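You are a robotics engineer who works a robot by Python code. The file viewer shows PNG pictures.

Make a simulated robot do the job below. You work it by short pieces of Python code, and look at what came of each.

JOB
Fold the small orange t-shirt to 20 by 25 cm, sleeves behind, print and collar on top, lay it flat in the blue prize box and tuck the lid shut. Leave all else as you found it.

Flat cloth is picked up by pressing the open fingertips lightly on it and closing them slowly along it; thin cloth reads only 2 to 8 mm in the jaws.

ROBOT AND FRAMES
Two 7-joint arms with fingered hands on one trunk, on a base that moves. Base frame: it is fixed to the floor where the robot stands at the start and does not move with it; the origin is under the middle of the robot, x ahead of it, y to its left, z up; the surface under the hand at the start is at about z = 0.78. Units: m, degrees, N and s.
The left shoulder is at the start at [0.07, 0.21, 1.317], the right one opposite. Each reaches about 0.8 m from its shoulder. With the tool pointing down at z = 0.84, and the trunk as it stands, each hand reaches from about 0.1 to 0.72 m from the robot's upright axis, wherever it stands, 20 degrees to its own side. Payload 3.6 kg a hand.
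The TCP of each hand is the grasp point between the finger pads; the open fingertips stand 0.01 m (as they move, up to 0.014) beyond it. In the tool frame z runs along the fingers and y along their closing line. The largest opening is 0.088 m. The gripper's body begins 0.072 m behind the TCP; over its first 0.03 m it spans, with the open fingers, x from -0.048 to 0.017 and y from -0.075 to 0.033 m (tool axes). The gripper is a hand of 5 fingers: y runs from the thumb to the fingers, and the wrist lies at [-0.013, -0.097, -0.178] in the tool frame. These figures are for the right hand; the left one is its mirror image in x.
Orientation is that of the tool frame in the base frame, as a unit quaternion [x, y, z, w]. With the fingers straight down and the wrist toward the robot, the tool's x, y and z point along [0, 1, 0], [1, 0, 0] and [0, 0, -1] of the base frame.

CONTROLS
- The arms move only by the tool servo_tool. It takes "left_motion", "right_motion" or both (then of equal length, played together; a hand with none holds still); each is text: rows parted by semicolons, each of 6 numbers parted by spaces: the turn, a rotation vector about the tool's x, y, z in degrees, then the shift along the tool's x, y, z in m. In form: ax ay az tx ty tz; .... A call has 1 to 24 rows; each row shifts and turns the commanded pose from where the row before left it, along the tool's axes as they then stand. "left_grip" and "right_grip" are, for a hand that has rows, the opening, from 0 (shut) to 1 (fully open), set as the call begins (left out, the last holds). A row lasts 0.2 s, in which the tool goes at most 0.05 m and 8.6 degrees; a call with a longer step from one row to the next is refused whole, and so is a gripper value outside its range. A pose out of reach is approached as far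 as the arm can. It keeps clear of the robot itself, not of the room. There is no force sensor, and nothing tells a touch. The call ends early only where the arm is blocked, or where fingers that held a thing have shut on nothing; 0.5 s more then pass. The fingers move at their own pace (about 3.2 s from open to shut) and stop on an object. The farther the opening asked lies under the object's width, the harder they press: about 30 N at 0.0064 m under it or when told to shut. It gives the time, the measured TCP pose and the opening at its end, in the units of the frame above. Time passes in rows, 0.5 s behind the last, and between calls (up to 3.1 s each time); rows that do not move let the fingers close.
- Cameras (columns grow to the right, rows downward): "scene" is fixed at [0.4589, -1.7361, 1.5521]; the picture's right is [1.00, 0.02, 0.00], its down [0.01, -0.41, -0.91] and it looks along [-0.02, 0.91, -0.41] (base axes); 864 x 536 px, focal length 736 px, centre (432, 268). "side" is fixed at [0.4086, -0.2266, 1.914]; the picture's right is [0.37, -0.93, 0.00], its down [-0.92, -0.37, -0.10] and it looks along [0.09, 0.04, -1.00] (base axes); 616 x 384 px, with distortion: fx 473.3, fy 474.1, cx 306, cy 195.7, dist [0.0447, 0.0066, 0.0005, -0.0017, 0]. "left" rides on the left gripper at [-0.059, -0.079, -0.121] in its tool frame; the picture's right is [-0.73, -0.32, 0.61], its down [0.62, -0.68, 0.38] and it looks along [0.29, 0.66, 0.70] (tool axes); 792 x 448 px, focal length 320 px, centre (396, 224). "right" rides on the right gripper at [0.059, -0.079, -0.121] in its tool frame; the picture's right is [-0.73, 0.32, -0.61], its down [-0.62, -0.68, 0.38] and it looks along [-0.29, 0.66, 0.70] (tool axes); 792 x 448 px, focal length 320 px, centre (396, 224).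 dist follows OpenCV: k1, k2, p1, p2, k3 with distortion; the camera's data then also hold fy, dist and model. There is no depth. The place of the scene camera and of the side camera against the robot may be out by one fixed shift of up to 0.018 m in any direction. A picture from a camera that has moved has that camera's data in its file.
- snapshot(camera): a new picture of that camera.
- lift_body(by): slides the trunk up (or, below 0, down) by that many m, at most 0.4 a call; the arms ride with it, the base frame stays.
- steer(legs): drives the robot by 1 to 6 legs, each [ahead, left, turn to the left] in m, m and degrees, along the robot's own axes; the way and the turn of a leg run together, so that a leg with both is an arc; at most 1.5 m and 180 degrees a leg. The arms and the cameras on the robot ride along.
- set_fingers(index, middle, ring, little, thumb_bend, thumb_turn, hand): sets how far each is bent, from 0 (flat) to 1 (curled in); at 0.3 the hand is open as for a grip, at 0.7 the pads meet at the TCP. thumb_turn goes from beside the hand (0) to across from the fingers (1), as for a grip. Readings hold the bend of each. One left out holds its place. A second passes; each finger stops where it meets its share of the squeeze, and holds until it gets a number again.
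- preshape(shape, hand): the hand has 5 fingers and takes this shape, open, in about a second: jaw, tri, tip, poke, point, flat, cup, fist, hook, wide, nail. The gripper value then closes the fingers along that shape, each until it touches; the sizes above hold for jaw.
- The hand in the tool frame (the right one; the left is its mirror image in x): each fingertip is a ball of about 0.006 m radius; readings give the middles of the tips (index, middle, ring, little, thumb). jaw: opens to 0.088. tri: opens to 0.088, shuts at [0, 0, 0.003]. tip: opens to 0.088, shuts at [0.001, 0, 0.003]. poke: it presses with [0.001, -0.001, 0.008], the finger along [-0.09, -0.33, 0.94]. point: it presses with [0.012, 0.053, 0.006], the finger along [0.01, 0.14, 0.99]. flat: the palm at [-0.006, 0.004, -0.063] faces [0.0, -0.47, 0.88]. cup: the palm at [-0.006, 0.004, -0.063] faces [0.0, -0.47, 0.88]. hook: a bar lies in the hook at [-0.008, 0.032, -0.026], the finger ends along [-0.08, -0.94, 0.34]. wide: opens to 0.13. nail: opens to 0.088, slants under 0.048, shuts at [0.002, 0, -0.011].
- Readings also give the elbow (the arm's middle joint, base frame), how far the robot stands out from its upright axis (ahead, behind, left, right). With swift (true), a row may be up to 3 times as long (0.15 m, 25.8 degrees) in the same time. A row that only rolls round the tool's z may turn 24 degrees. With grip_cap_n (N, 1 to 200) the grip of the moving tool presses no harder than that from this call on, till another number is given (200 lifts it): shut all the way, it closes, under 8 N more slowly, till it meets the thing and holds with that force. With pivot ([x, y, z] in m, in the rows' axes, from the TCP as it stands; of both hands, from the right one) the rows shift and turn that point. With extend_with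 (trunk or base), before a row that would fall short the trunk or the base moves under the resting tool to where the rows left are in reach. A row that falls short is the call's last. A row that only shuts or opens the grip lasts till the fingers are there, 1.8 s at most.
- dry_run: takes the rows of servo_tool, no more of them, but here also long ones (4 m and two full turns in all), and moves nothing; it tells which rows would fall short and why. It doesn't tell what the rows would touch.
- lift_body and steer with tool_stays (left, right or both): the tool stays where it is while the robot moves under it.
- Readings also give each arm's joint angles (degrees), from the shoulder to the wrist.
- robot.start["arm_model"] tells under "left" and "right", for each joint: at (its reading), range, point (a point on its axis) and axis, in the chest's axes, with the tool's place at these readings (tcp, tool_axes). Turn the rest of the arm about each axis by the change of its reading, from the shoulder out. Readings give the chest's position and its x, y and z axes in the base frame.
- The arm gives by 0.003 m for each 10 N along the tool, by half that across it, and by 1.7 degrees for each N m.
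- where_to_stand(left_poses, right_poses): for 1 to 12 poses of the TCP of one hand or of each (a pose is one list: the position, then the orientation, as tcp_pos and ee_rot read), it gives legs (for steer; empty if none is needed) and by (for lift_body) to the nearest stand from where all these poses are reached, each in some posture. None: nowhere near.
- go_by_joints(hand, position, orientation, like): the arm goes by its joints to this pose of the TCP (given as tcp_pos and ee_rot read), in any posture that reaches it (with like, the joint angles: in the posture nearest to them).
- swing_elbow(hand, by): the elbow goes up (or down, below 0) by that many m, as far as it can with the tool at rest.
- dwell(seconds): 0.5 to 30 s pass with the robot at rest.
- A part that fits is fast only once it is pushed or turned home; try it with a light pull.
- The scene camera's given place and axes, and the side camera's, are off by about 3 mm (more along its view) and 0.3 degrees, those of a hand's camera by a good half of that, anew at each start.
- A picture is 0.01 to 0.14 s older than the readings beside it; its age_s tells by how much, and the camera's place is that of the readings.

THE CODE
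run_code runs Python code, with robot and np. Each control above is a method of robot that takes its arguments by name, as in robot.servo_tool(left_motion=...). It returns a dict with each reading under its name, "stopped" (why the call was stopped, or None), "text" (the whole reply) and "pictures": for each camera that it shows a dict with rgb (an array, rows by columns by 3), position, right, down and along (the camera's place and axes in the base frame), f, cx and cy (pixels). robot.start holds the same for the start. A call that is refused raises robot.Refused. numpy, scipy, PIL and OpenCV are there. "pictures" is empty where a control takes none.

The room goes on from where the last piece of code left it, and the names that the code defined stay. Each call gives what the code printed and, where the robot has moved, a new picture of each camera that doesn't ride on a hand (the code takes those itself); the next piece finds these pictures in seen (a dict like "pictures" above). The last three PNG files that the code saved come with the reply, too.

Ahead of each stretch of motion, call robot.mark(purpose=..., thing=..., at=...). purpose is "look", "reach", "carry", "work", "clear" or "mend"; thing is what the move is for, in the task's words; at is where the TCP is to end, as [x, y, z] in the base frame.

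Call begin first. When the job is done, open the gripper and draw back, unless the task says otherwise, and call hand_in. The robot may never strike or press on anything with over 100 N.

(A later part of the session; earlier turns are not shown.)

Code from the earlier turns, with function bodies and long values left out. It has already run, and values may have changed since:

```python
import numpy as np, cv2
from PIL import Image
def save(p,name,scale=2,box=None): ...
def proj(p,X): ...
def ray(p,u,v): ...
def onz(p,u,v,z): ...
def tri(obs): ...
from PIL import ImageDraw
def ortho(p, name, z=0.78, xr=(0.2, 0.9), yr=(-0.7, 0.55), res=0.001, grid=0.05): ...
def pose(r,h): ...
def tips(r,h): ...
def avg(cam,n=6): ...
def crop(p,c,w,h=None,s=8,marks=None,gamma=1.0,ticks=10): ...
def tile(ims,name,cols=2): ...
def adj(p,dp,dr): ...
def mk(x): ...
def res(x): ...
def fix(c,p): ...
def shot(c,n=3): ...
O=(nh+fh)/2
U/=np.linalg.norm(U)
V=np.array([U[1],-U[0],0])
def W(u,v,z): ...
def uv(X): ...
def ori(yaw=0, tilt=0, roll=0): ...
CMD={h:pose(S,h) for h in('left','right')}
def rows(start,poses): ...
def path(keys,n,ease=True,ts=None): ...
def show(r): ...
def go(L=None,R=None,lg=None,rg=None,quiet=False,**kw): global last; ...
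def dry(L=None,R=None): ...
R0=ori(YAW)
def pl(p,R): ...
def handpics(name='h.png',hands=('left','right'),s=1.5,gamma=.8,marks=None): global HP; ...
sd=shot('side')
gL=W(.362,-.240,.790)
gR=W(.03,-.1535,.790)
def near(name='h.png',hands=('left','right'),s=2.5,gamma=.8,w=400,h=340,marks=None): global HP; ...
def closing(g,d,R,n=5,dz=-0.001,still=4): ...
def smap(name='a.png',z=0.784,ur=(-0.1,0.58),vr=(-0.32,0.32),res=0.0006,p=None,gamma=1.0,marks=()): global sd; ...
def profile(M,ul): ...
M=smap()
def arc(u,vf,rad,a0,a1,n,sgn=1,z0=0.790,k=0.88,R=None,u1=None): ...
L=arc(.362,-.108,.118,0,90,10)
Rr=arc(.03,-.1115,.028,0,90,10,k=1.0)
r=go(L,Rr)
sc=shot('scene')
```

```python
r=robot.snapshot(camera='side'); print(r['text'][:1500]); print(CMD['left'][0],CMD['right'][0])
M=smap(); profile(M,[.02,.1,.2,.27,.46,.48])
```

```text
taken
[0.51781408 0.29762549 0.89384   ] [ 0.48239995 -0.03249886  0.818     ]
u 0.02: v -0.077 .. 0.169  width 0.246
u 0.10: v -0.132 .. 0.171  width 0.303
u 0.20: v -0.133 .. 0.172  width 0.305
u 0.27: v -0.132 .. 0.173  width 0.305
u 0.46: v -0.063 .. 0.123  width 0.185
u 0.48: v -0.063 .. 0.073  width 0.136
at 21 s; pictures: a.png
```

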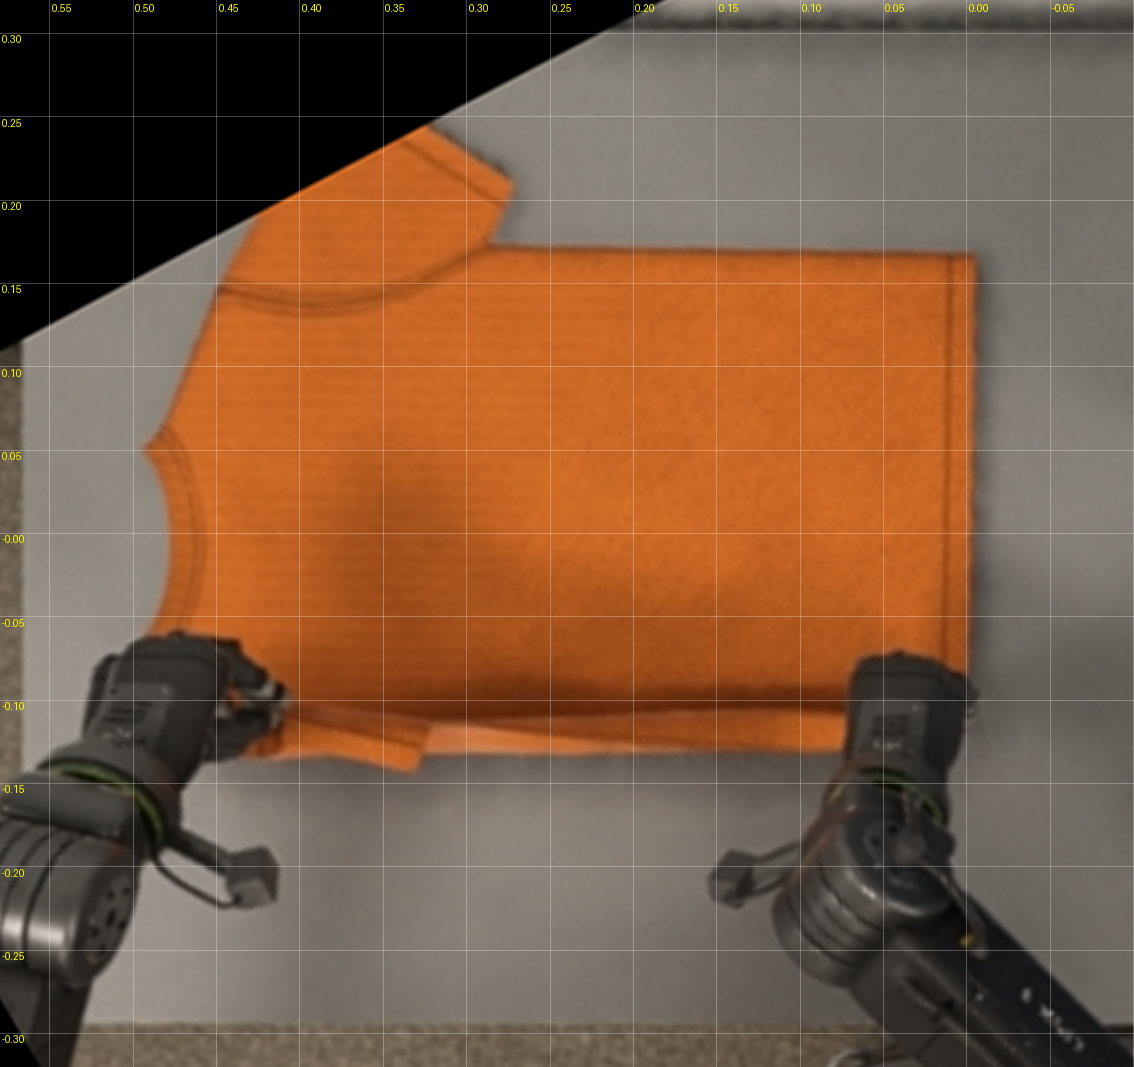

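```python
robot.mark(purpose='work',thing='orange t-shirt, step closer to finish the side fold',at=list(map(float,CMD['left'][0])))
r=robot.steer(legs=[[0.225,0.164,-5.6]],tool_stays='both'); last=r; show(r); print(r['text'][:400])
```

```text
t 27.5 stopped None base [0.2315, 0.1519, -5.5] chest z 1.3172
left tcp [0.5154 0.2978 0.8944] err mm [-2.4  0.2  0.6] rot err 0.3 w 0.0 bend [0.69, 0.7, 0.72, 0.72, 0.7, 1.0] 
   q [-34.7, 32.9, -24.2, 138.6, -15.0, -64.8, 44.6] elbow [0.21, 0.524, 1.085]
right tcp [ 0.4799 -0.0327  0.8199] err mm [-2.5 -0.2  1.9] rot err 0.4 w 0.0 bend [0.66, 0.71, 0.72, 0.72, 0.7, 1.0] 
   q [-26.4, 36.7, -37.3, 123.1, -23.1, -57.7, 60.4] elbow [0.171, -0.222, 1.077]
clock: 27.5
left_tcp_pos: [0.5154, 0.2978, 0.8944]
left_ee_rot: [0.741, 0.671, 0.0, 0.002]
left_grip_width: 0.0
left_shape: jaw
left_bend: [0.69, 0.7, 0.72, 0.72, 0.7, 1.0]
left_fingertips: [[-0.0066, 0.0029, 0.0034], [0.0092, 0.003, 0.0054], [0.0234, -0.0011, 0.001], [0.0363, -0.0003, -0.0107], [-0.0004, -0.0049, 0.0032]]
left_joint angles: [-34.7, 32.9, -24.2, 138.6, -15.0, -64.8, 44.6]
left_elb
at 28 s; pictures: scene, side
```

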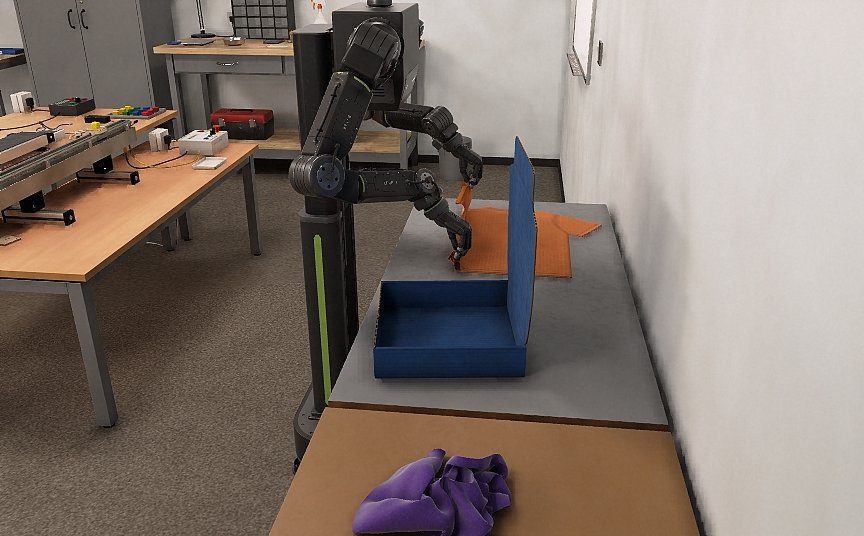

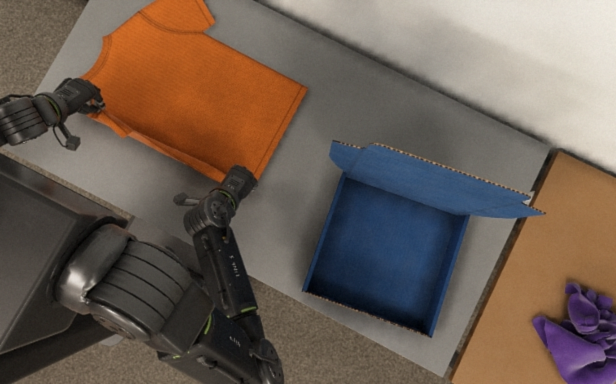

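```python
def sync(r,off=np.array([-0.0007,0.0008,0.0008])):
    for h in('left','right'):
        p,R=pose(r,h); CMD[h]=(p-off,R)
sync(r)
L=path([CMD['left'],(W(.362,-.055,.882),R0),(W(.362,-.012,.845),R0),(W(.362,.008,.808),R0)],10)
Rr=path([CMD['right'],(W(.03,-.096,.817),R0),(W(.03,-.084,.812),R0),(W(.03,-.076,.804),R0)],10)
robot.mark(purpose='work',thing='orange t-shirt, fold the near side over',at=list(map(float,L[-1][0])))
r=go(L,Rr)
near()
M=smap(); profile(M,[.02,.1,.15,.2,.27,.46,.48])
sc=shot('scene'); crop(sc,(490,230),200,120,s=6,ticks=20).save('s.png')
```

```text
t 30.9 stopped None base [0.2314, 0.1519, -5.5] chest z 1.3172
left tcp [0.6332 0.2876 0.8082] err mm [-0.1  1.1  0.2] rot err 0.3 w 0.0 bend [0.69, 0.7, 0.72, 0.72, 0.7, 1.0] 
   q [-12.0, 25.0, -26.2, 108.4, -6.0, -54.9, 38.9] elbow [0.301, 0.476, 1.035]
right tcp [ 0.5173 -0.0342  0.8045] err mm [-0.4  1.7  0.5] rot err 0.1 w 0.0 bend [0.66, 0.71, 0.72, 0.72, 0.7, 1.0] 
   q [-19.6, 34.1, -37.5, 116.8, -18.3, -56.2, 57.2] elbow [0.198, -0.213, 1.061]
u 0.02: v -0.039 .. 0.169  width 0.209
u 0.10: v -0.113 .. 0.171  width 0.283
u 0.15: v -0.111 .. 0.171  width 0.282
u 0.20: v -0.112 .. 0.172  width 0.284
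u 0.27: v -0.110 .. 0.173  width 0.283
u 0.46: v 0.043 .. 0.123  width 0.080
u 0.48: v 0.010 .. 0.072  width 0.062
at 31 s; pictures: scene, side, h.png, a.png, s.png
```

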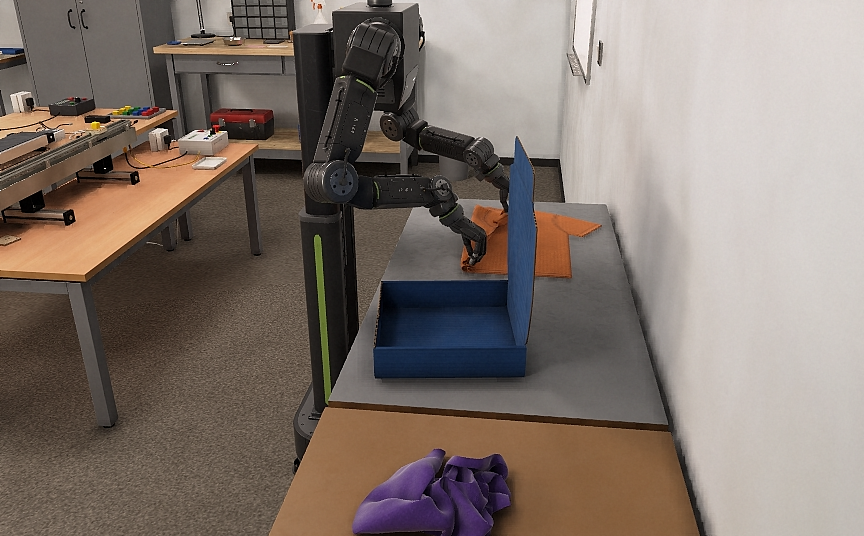

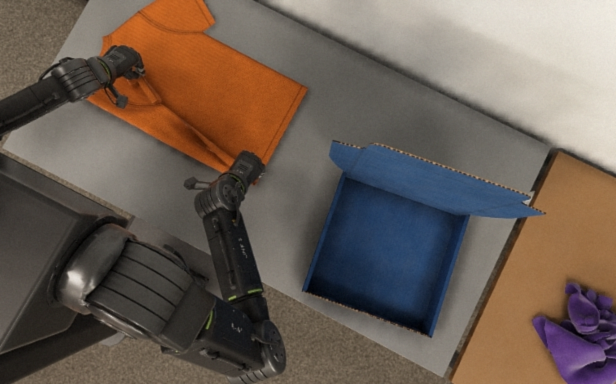

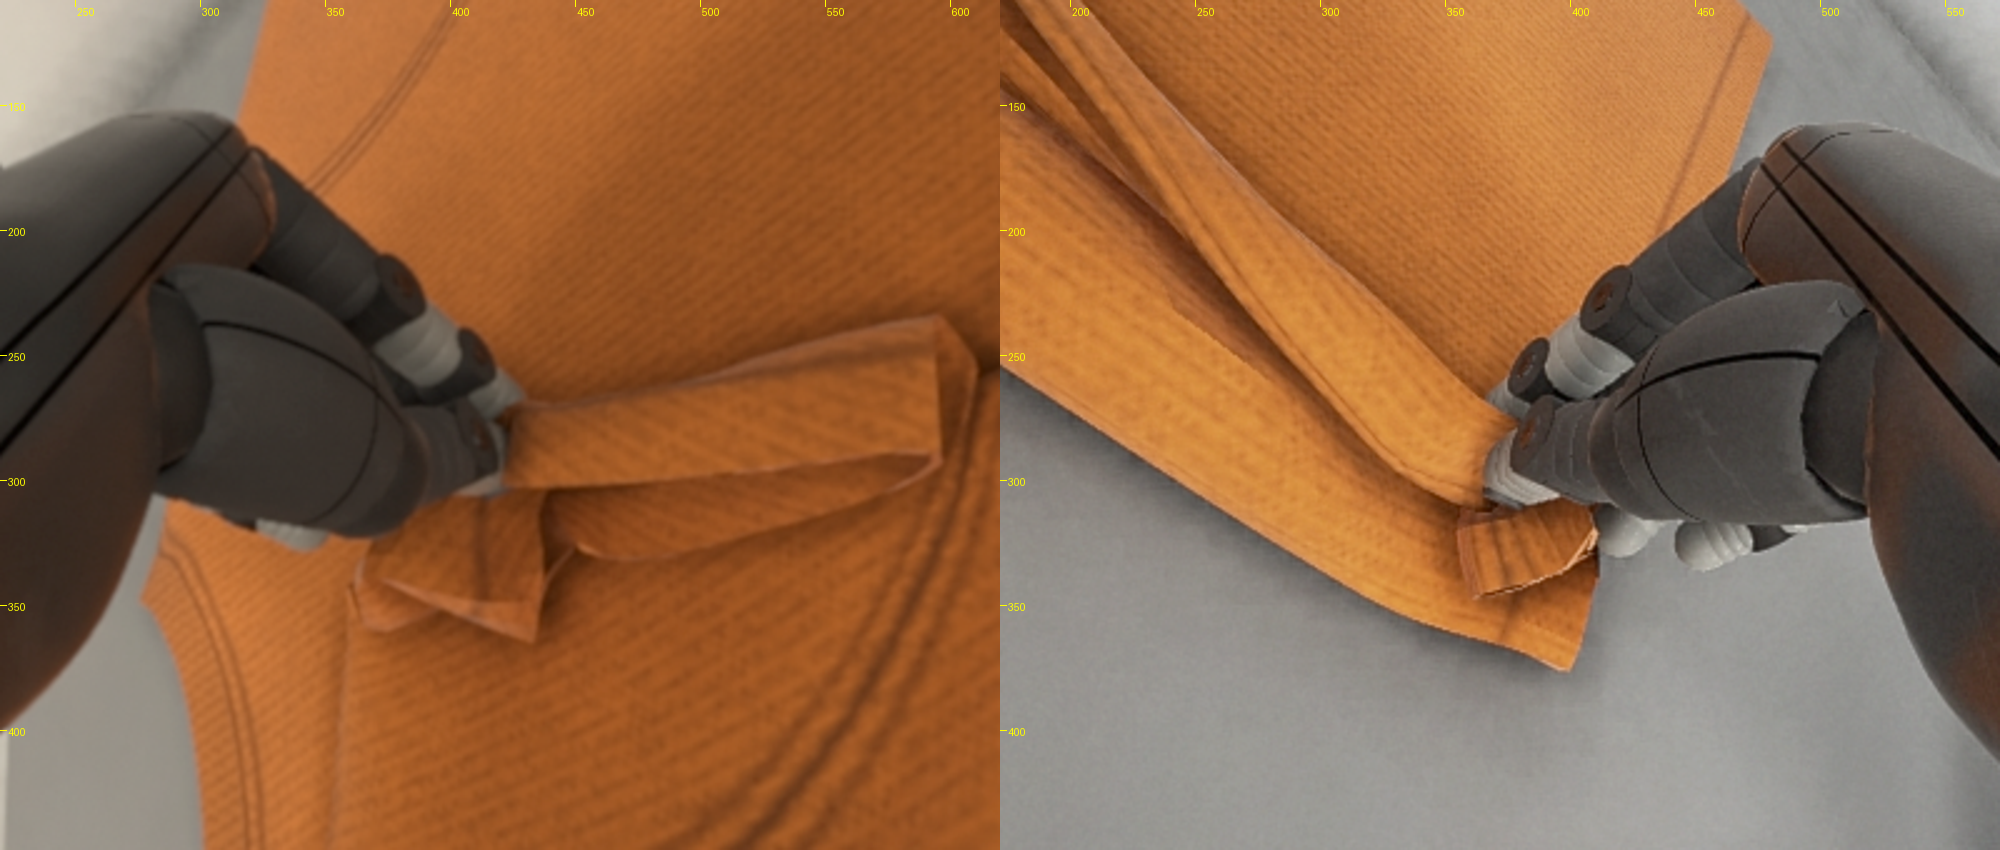

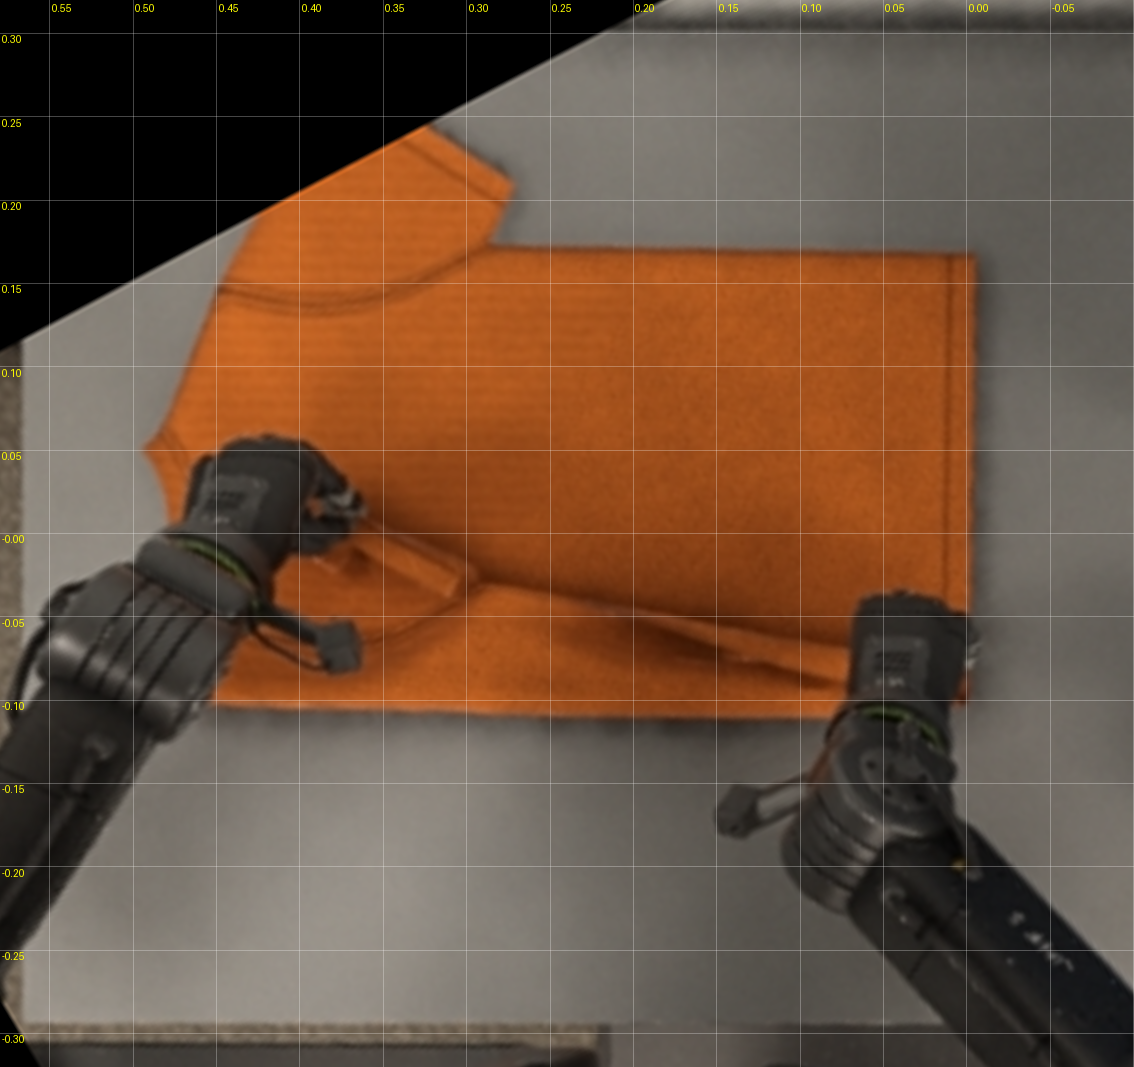

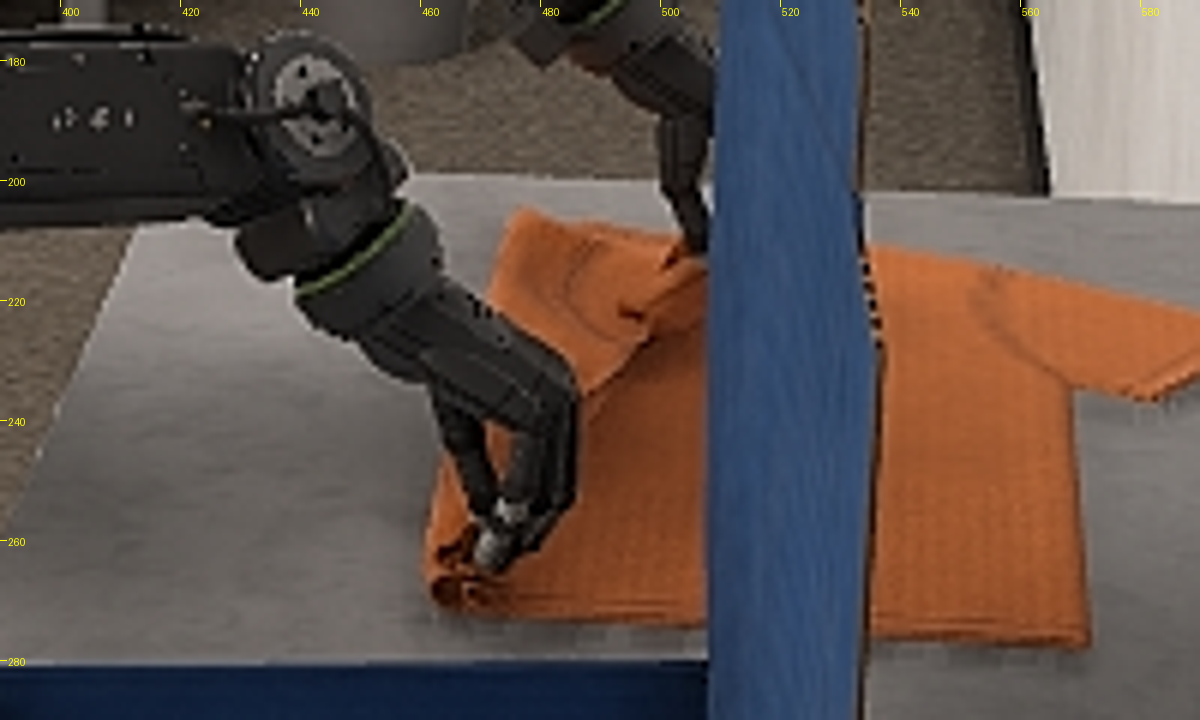

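```python
L=path([CMD['left'],(W(.362,.030,.803),R0)],7,ease=False)
Rr=path([CMD['right'],(W(.03,-.058,.801),R0)],7,ease=False)
robot.mark(purpose='clear',thing='orange t-shirt, let the near flap go',at=list(map(float,L[-1][0])))
r=go(L,Rr,lg=0.4,rg=0.4)
near()
M=smap(); profile(M,[.02,.1,.15,.2,.27,.46,.48])
```

```text
t 32.7 stopped None base [0.2314, 0.1519, -5.5] chest z 1.3172
left tcp [0.6553 0.2854 0.8033] err mm [0.1 1.  0.3] rot err 0.2 w 0.0354 bend [0.54, 0.54, 0.54, 0.54, 0.53, 1.0] 
   q [-8.1, 23.9, -26.6, 104.1, -4.3, -54.3, 37.6] elbow [0.319, 0.469, 1.031]
right tcp [ 0.5354 -0.0363  0.8014] err mm [-0.3  1.3  0.4] rot err 0.1 w 0.0348 bend [0.54, 0.54, 0.54, 0.54, 0.54, 1.0] 
   q [-16.5, 33.2, -37.4, 114.4, -16.0, -56.0, 55.7] elbow [0.212, -0.21, 1.055]
u 0.02: v -0.008 .. 0.169  width 0.177
u 0.10: v -0.112 .. 0.171  width 0.283
u 0.15: v -0.111 .. 0.171  width 0.281
u 0.20: v -0.111 .. 0.172  width 0.283
u 0.27: v -0.110 .. 0.173  width 0.283
u 0.46: v -0.104 .. 0.123  width 0.226
u 0.48: v 0.028 .. 0.072  width 0.044
at 33 s; pictures: scene, side, h.png, a.png
```

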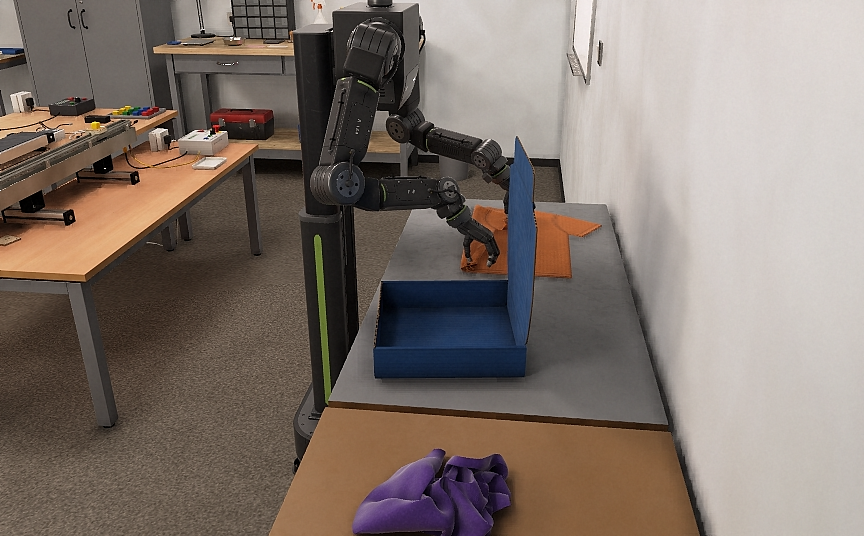

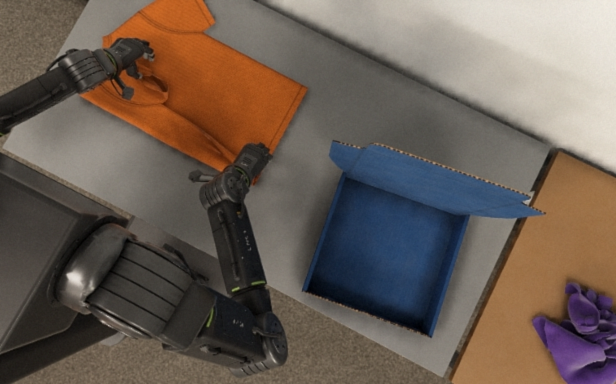

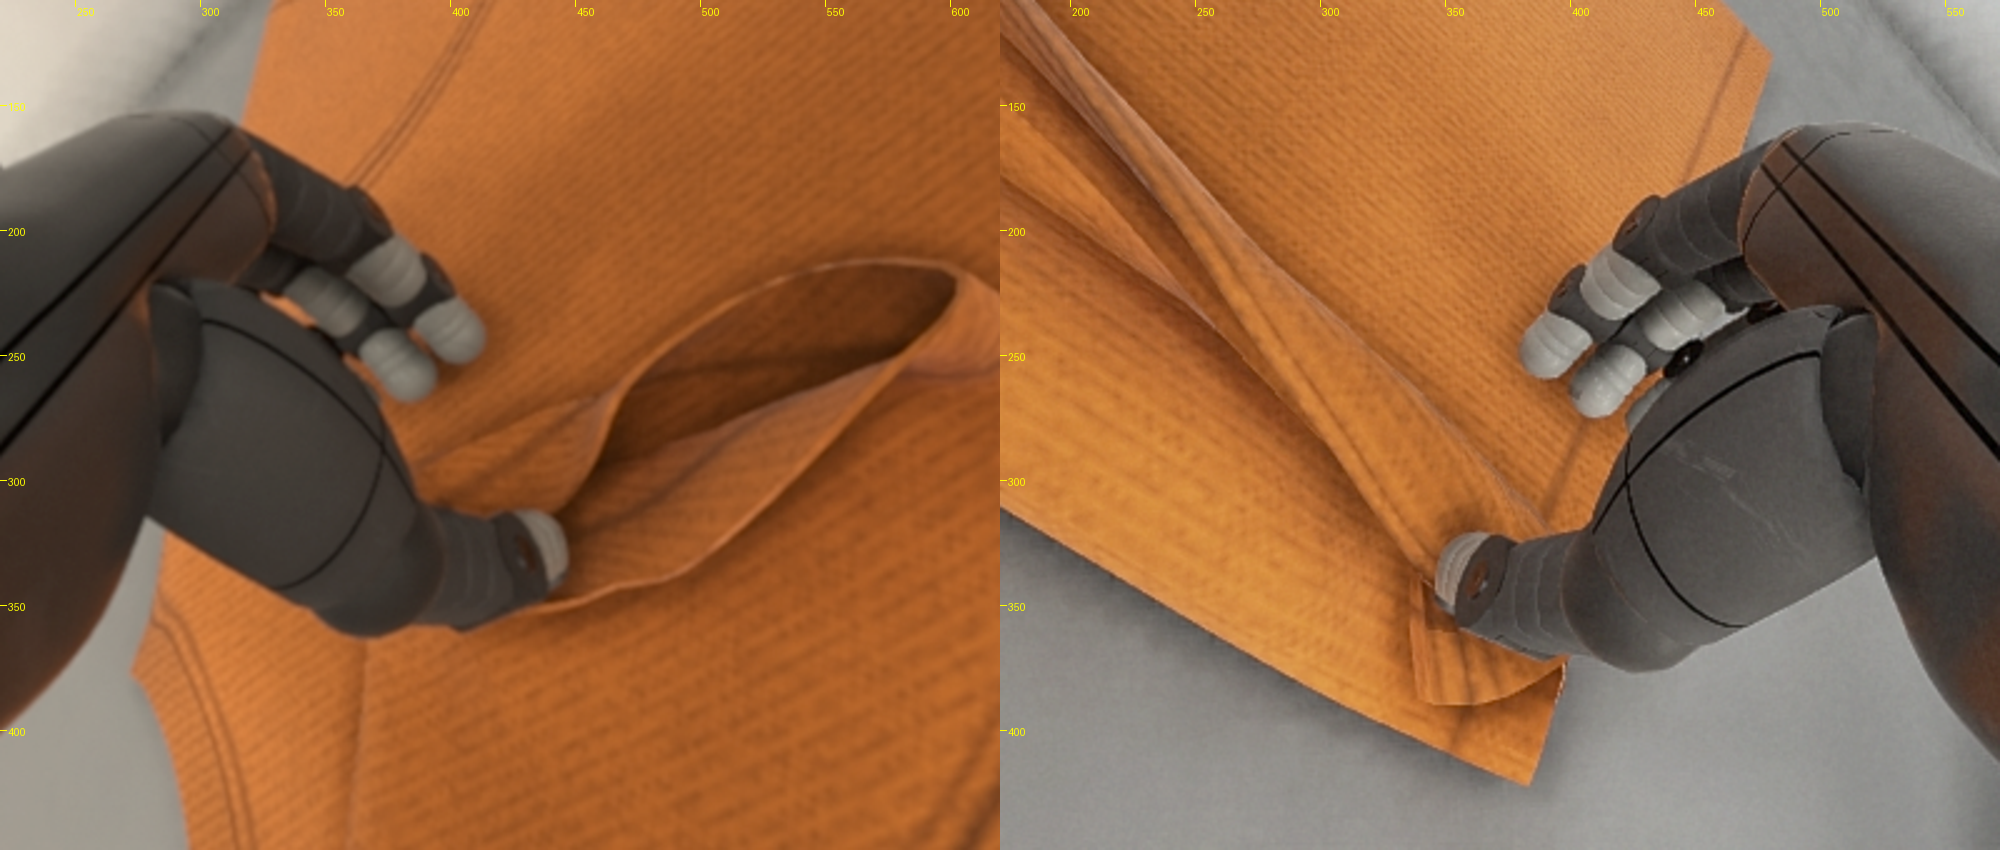

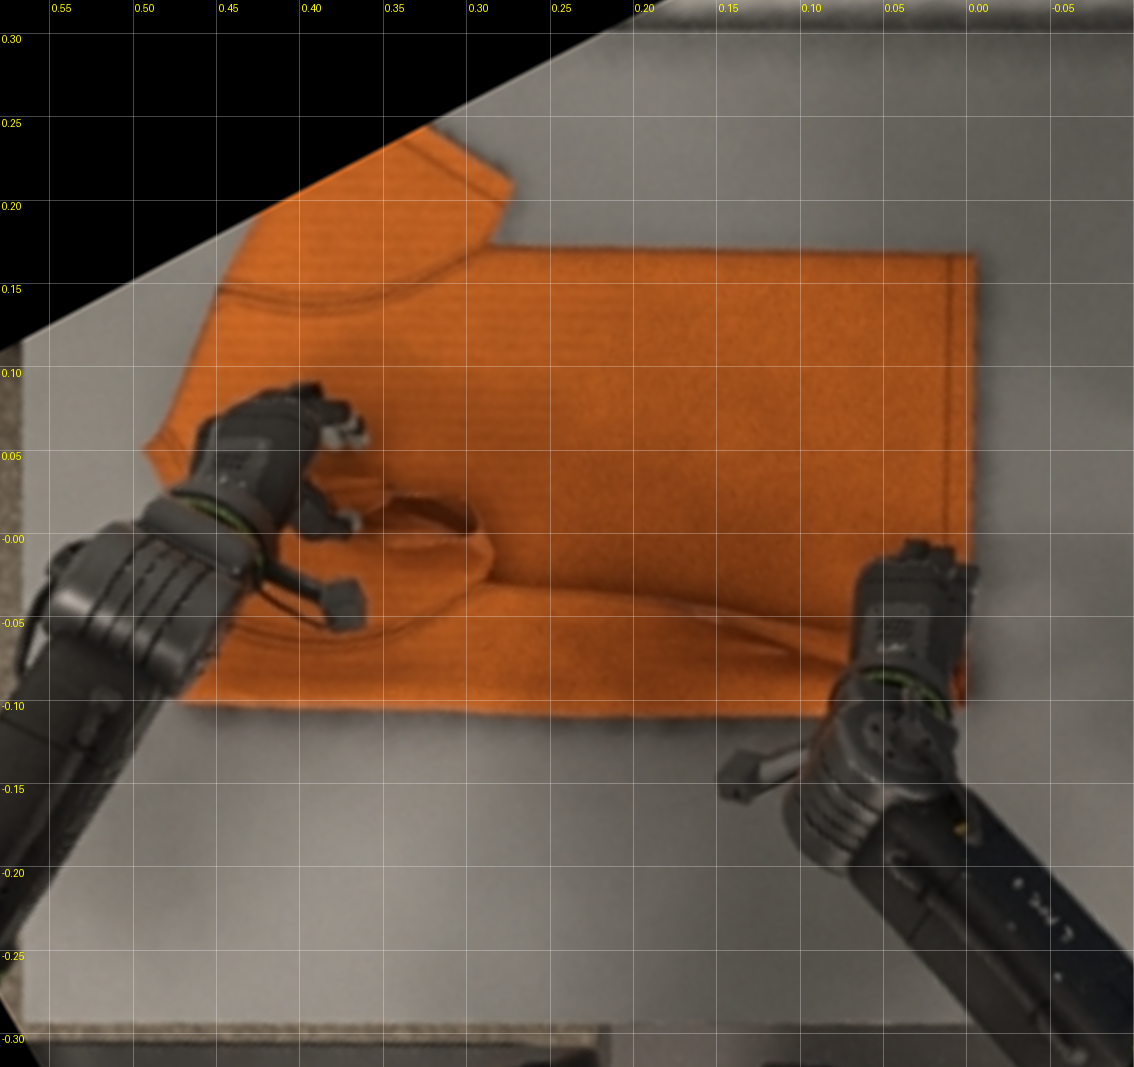

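```python
gL=W(.357,.231,.825); gR=W(.025,.140,.825)
L=path([CMD['left'],(W(.362,.095,.803),R0)],7,ease=False)+path([(W(.362,.095,.803),R0),(W(.36,.16,.828),R0),(gL,R0)],8)
Rr=path([CMD['right'],(W(.03,.007,.801),R0)],7,ease=False)+path([(W(.03,.007,.801),R0),(W(.028,.07,.828),R0),(gR,R0)],8)
dry(L,Rr)
robot.mark(purpose='reach',thing='orange t-shirt, far sleeve and far hem corner',at=list(map(float,gL)))
r=go(L,Rr)
handpics(s=1.5)
M=smap(); profile(M,[.02,.1,.15,.2,.27,.46,.48])
```

```text
every row is in reach
left fingertips at the last pose, as now bent (base frame): [[0.878, 0.254, 0.821], [0.879, 0.268, 0.822], [0.881, 0.282, 0.825], [0.884, 0.295, 0.835], [0.83, 0.264, 0.823]]
right fingertips at the last pose, as now bent (base frame): [[0.755, -0.057, 0.822], [0.755, -0.071, 0.822], [0.754, -0.085, 0.825], [0.754, -0.098, 0.835], [0.708, -0.058, 0.822]]
t 36.2 stopped None base [0.2314, 0.1519, -5.5] chest z 1.317
left tcp [0.8551 0.2614 0.8247] err mm [ 0.3  1.4 -0.3] rot err 0.2 w 0.0354 bend [0.54, 0.54, 0.54, 0.54, 0.53, 1.0] 
   q [28.1, 12.9, -29.1, 62.9, 8.9, -48.9, 25.2] elbow [0.492, 0.393, 1.063]
right tcp [ 0.7327 -0.0602  0.8248] err mm [ 0.4  1.5 -0.2] rot err 0.3 w 0.0348 bend [0.54, 0.54, 0.54, 0.54, 0.54, 1.0] 
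   q [15.6, 24.1, -37.3, 87.8, 5.8, -56.2, 39.7] elbow [0.368, -0.182, 1.047]
u 0.02: v -0.109 .. -0.054  width 0.055
u 0.10: v -0.111 .. 0.171  width 0.282
u 0.15: v -0.111 .. 0.171  width 0.283
u 0.20: v -0.111 .. 0.172  width 0.283
u 0.27: v -0.109 .. 0.173  width 0.282
u 0.46: v -0.103 .. 0.173  width 0.276
u 0.48: v -0.089 .. 0.072  width 0.161
at 36 s; pictures: scene, side, h.png, a.png
```

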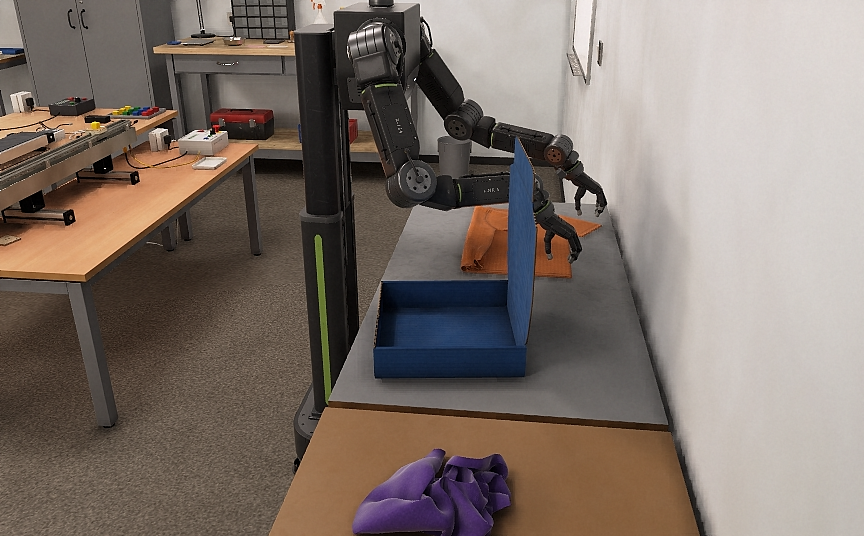

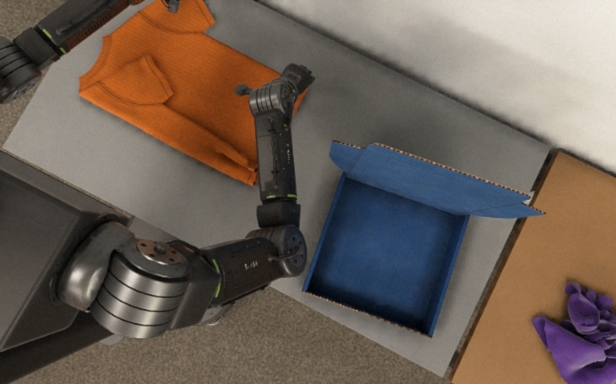

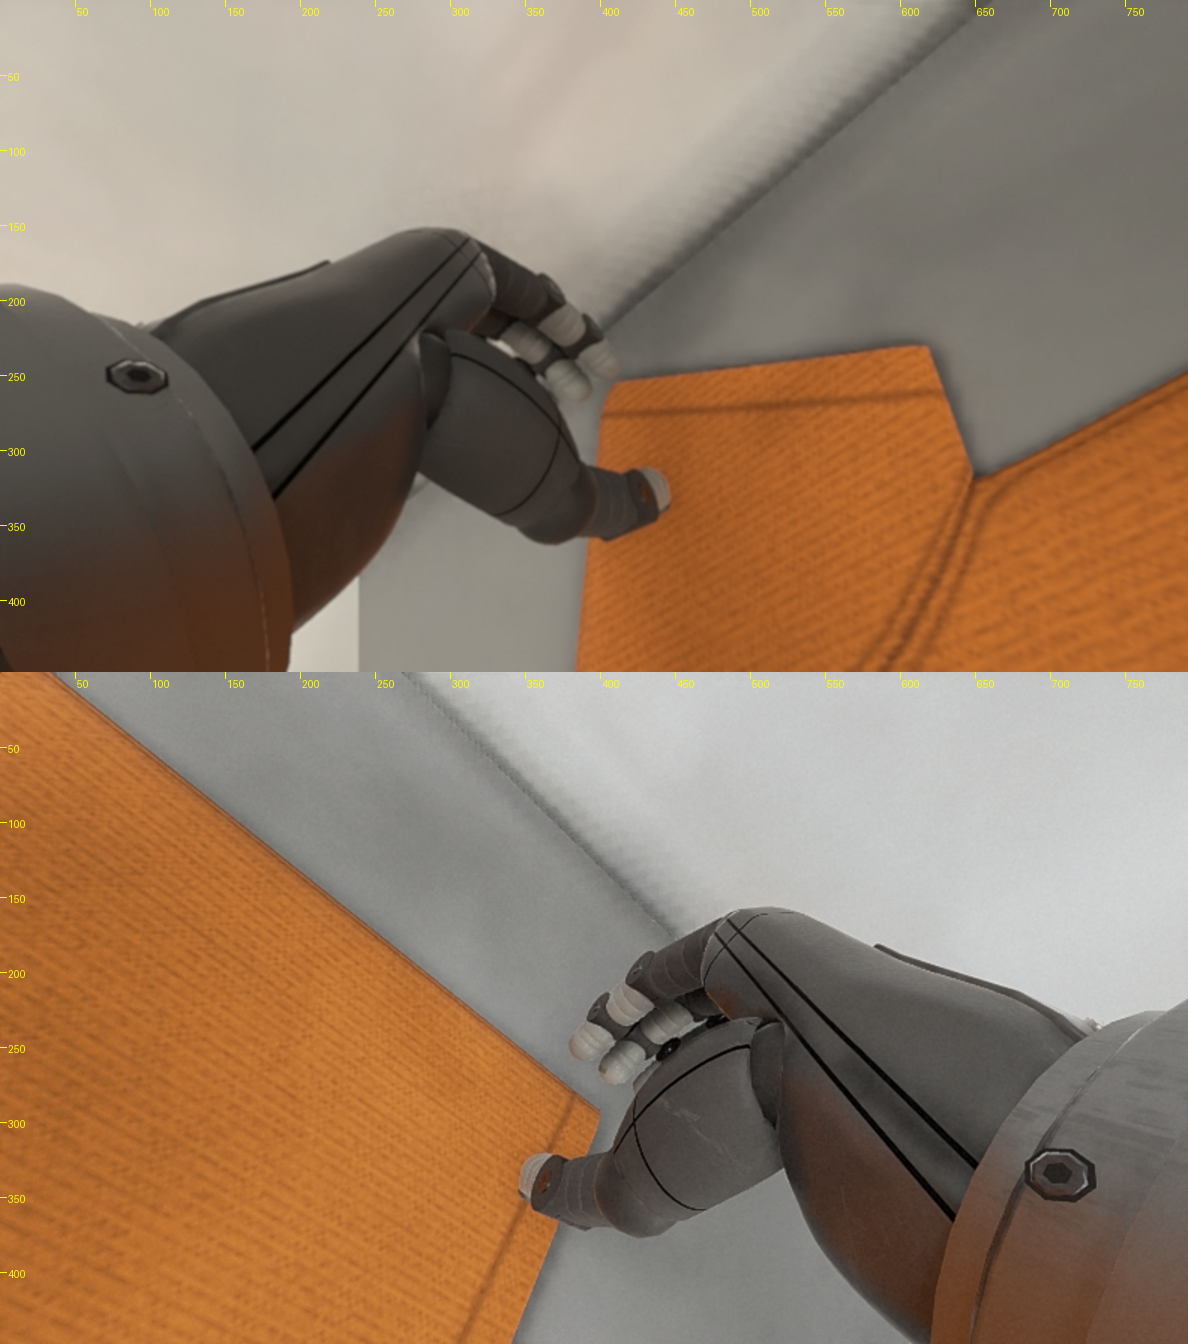

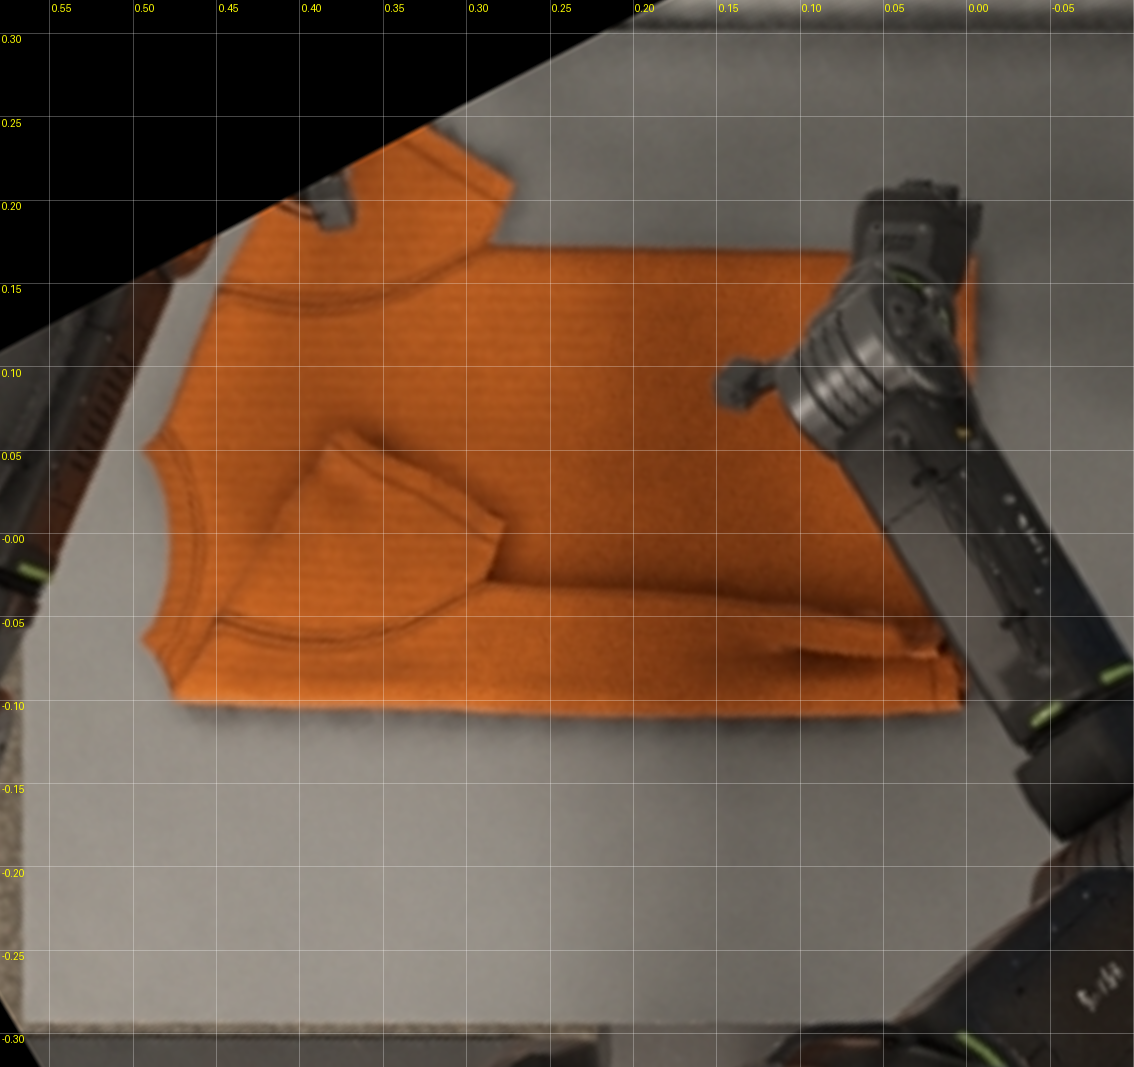

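```python
sc=shot('scene',8); tile([crop(sc,(485,250),70,60,s=13,gamma=.8),crop(sd,(235,160),70,60,s=13,gamma=.8)],'s.png')
print('far hem',uv(onz(HP['right'],400,293,0.784)).round(4))
print('tip',uv(onz(HP['left'],408,254,0.784)).round(4),'inner',uv(onz(HP['left'],619,231,0.784)).round(4),'armpit',uv(onz(HP['left'],650,319,0.784)).round(4))
print('side inner',uv(onz(sd,215.8,21.3,.784)).round(4))
```

```text
far hem [-0.0048  0.1706  0.784 ]
tip [0.3696 0.2757 0.784 ] inner [0.2728 0.2116 0.784 ] armpit [0.2891 0.177  0.784 ]
side inner [0.2721 0.2126 0.784 ]
at 36 s; pictures: s.png
```

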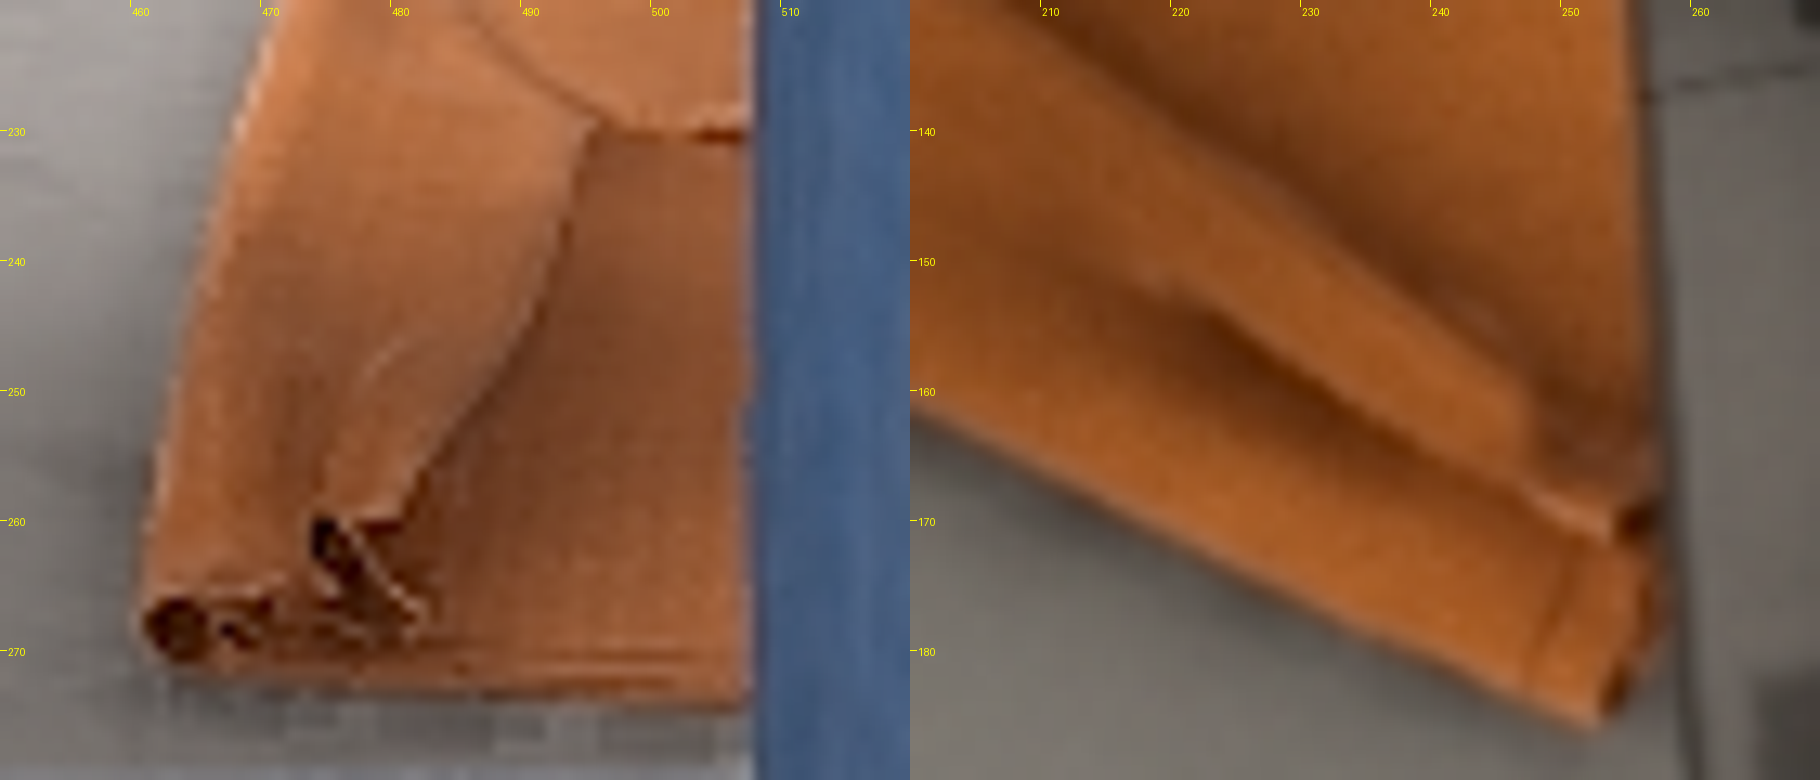

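```python
gL=W(.354,.2335,.7905); gR=W(.025,.147,.7905)
robot.mark(purpose='reach',thing='orange t-shirt, far sleeve and far hem corner',at=list(map(float,gL)))
r=go(path([CMD['left'],(gL,R0)],6),path([CMD['right'],(gR,R0)],6),lg=0.35,rg=0.28)
near('h0.png')
eL=r['left_tcp_pos'][2]-gL[2]; eR=r['right_tcp_pos'][2]-gR[2]
print(eL,eR)
if eL>0.0003 and eR>0.0003:
    robot.mark(purpose='work',thing='orange t-shirt, pinch the far side',at=list(map(float,gL-V*0.014)))
    r=go(closing(gL,-V*0.014,R0,n=4),closing(gR,-V*0.011,R0,n=4),lg=0,rg=0)
    near()
    M=smap(); profile(M,[.02,.1,.15,.2,.27,.46,.48])
```

```text
t 38.0 stopped None base [0.2314, 0.1519, -5.5] chest z 1.3171
left tcp [0.8571 0.2579 0.7914] err mm [0.1 1.1 0.9] rot err 0.3 w 0.0311 bend [0.57, 0.56, 0.56, 0.55, 0.56, 1.0] 
   q [30.1, 9.8, -29.6, 51.9, 7.6, -40.9, 25.1] elbow [0.5, 0.376, 1.066]
right tcp [ 0.7391 -0.0607  0.7912] err mm [-0.1  1.6  0.7] rot err 0.3 w 0.024 bend [0.63, 0.62, 0.63, 0.63, 0.61, 1.0] 
   q [16.6, 21.2, -37.9, 78.6, 4.2, -49.5, 39.5] elbow [0.376, -0.167, 1.043]
0.0009000000000000119 0.0007000000000000339
t 40.9 stopped None base [0.2313, 0.1519, -5.5] chest z 1.3171
left tcp [0.8435 0.2595 0.7918] err mm [0.5 1.3 2.3] rot err 0.4 w 0.0 bend [0.69, 0.71, 0.72, 0.72, 0.7, 1.0] 
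   q [27.0, 11.1, -29.4, 57.1, 6.7, -42.8, 26.2] elbow [0.486, 0.384, 1.058]
right tcp [ 0.7284 -0.0596  0.7919] err mm [0.1 1.7 2.4] rot err 0.4 w 0.0002 bend [0.68, 0.71, 0.71, 0.71, 0.72, 1.0] 
   q [15.2, 22.6, -38.8, 81.2, 3.5, -50.0, 41.4] elbow [0.368, -0.173, 1.043]
u 0.02: v -0.107 .. -0.059  width 0.047
u 0.10: v -0.110 .. 0.164  width 0.274
u 0.15: v -0.110 .. 0.169  width 0.278
u 0.20: v -0.110 .. 0.172  width 0.282
u 0.27: v -0.108 .. 0.175  width 0.283
u 0.46: v -0.101 .. 0.114  width 0.215
u 0.48: v -0.084 .. 0.071  width 0.155
at 43 s; pictures: scene, side, h0.png, h.png, a.png
```

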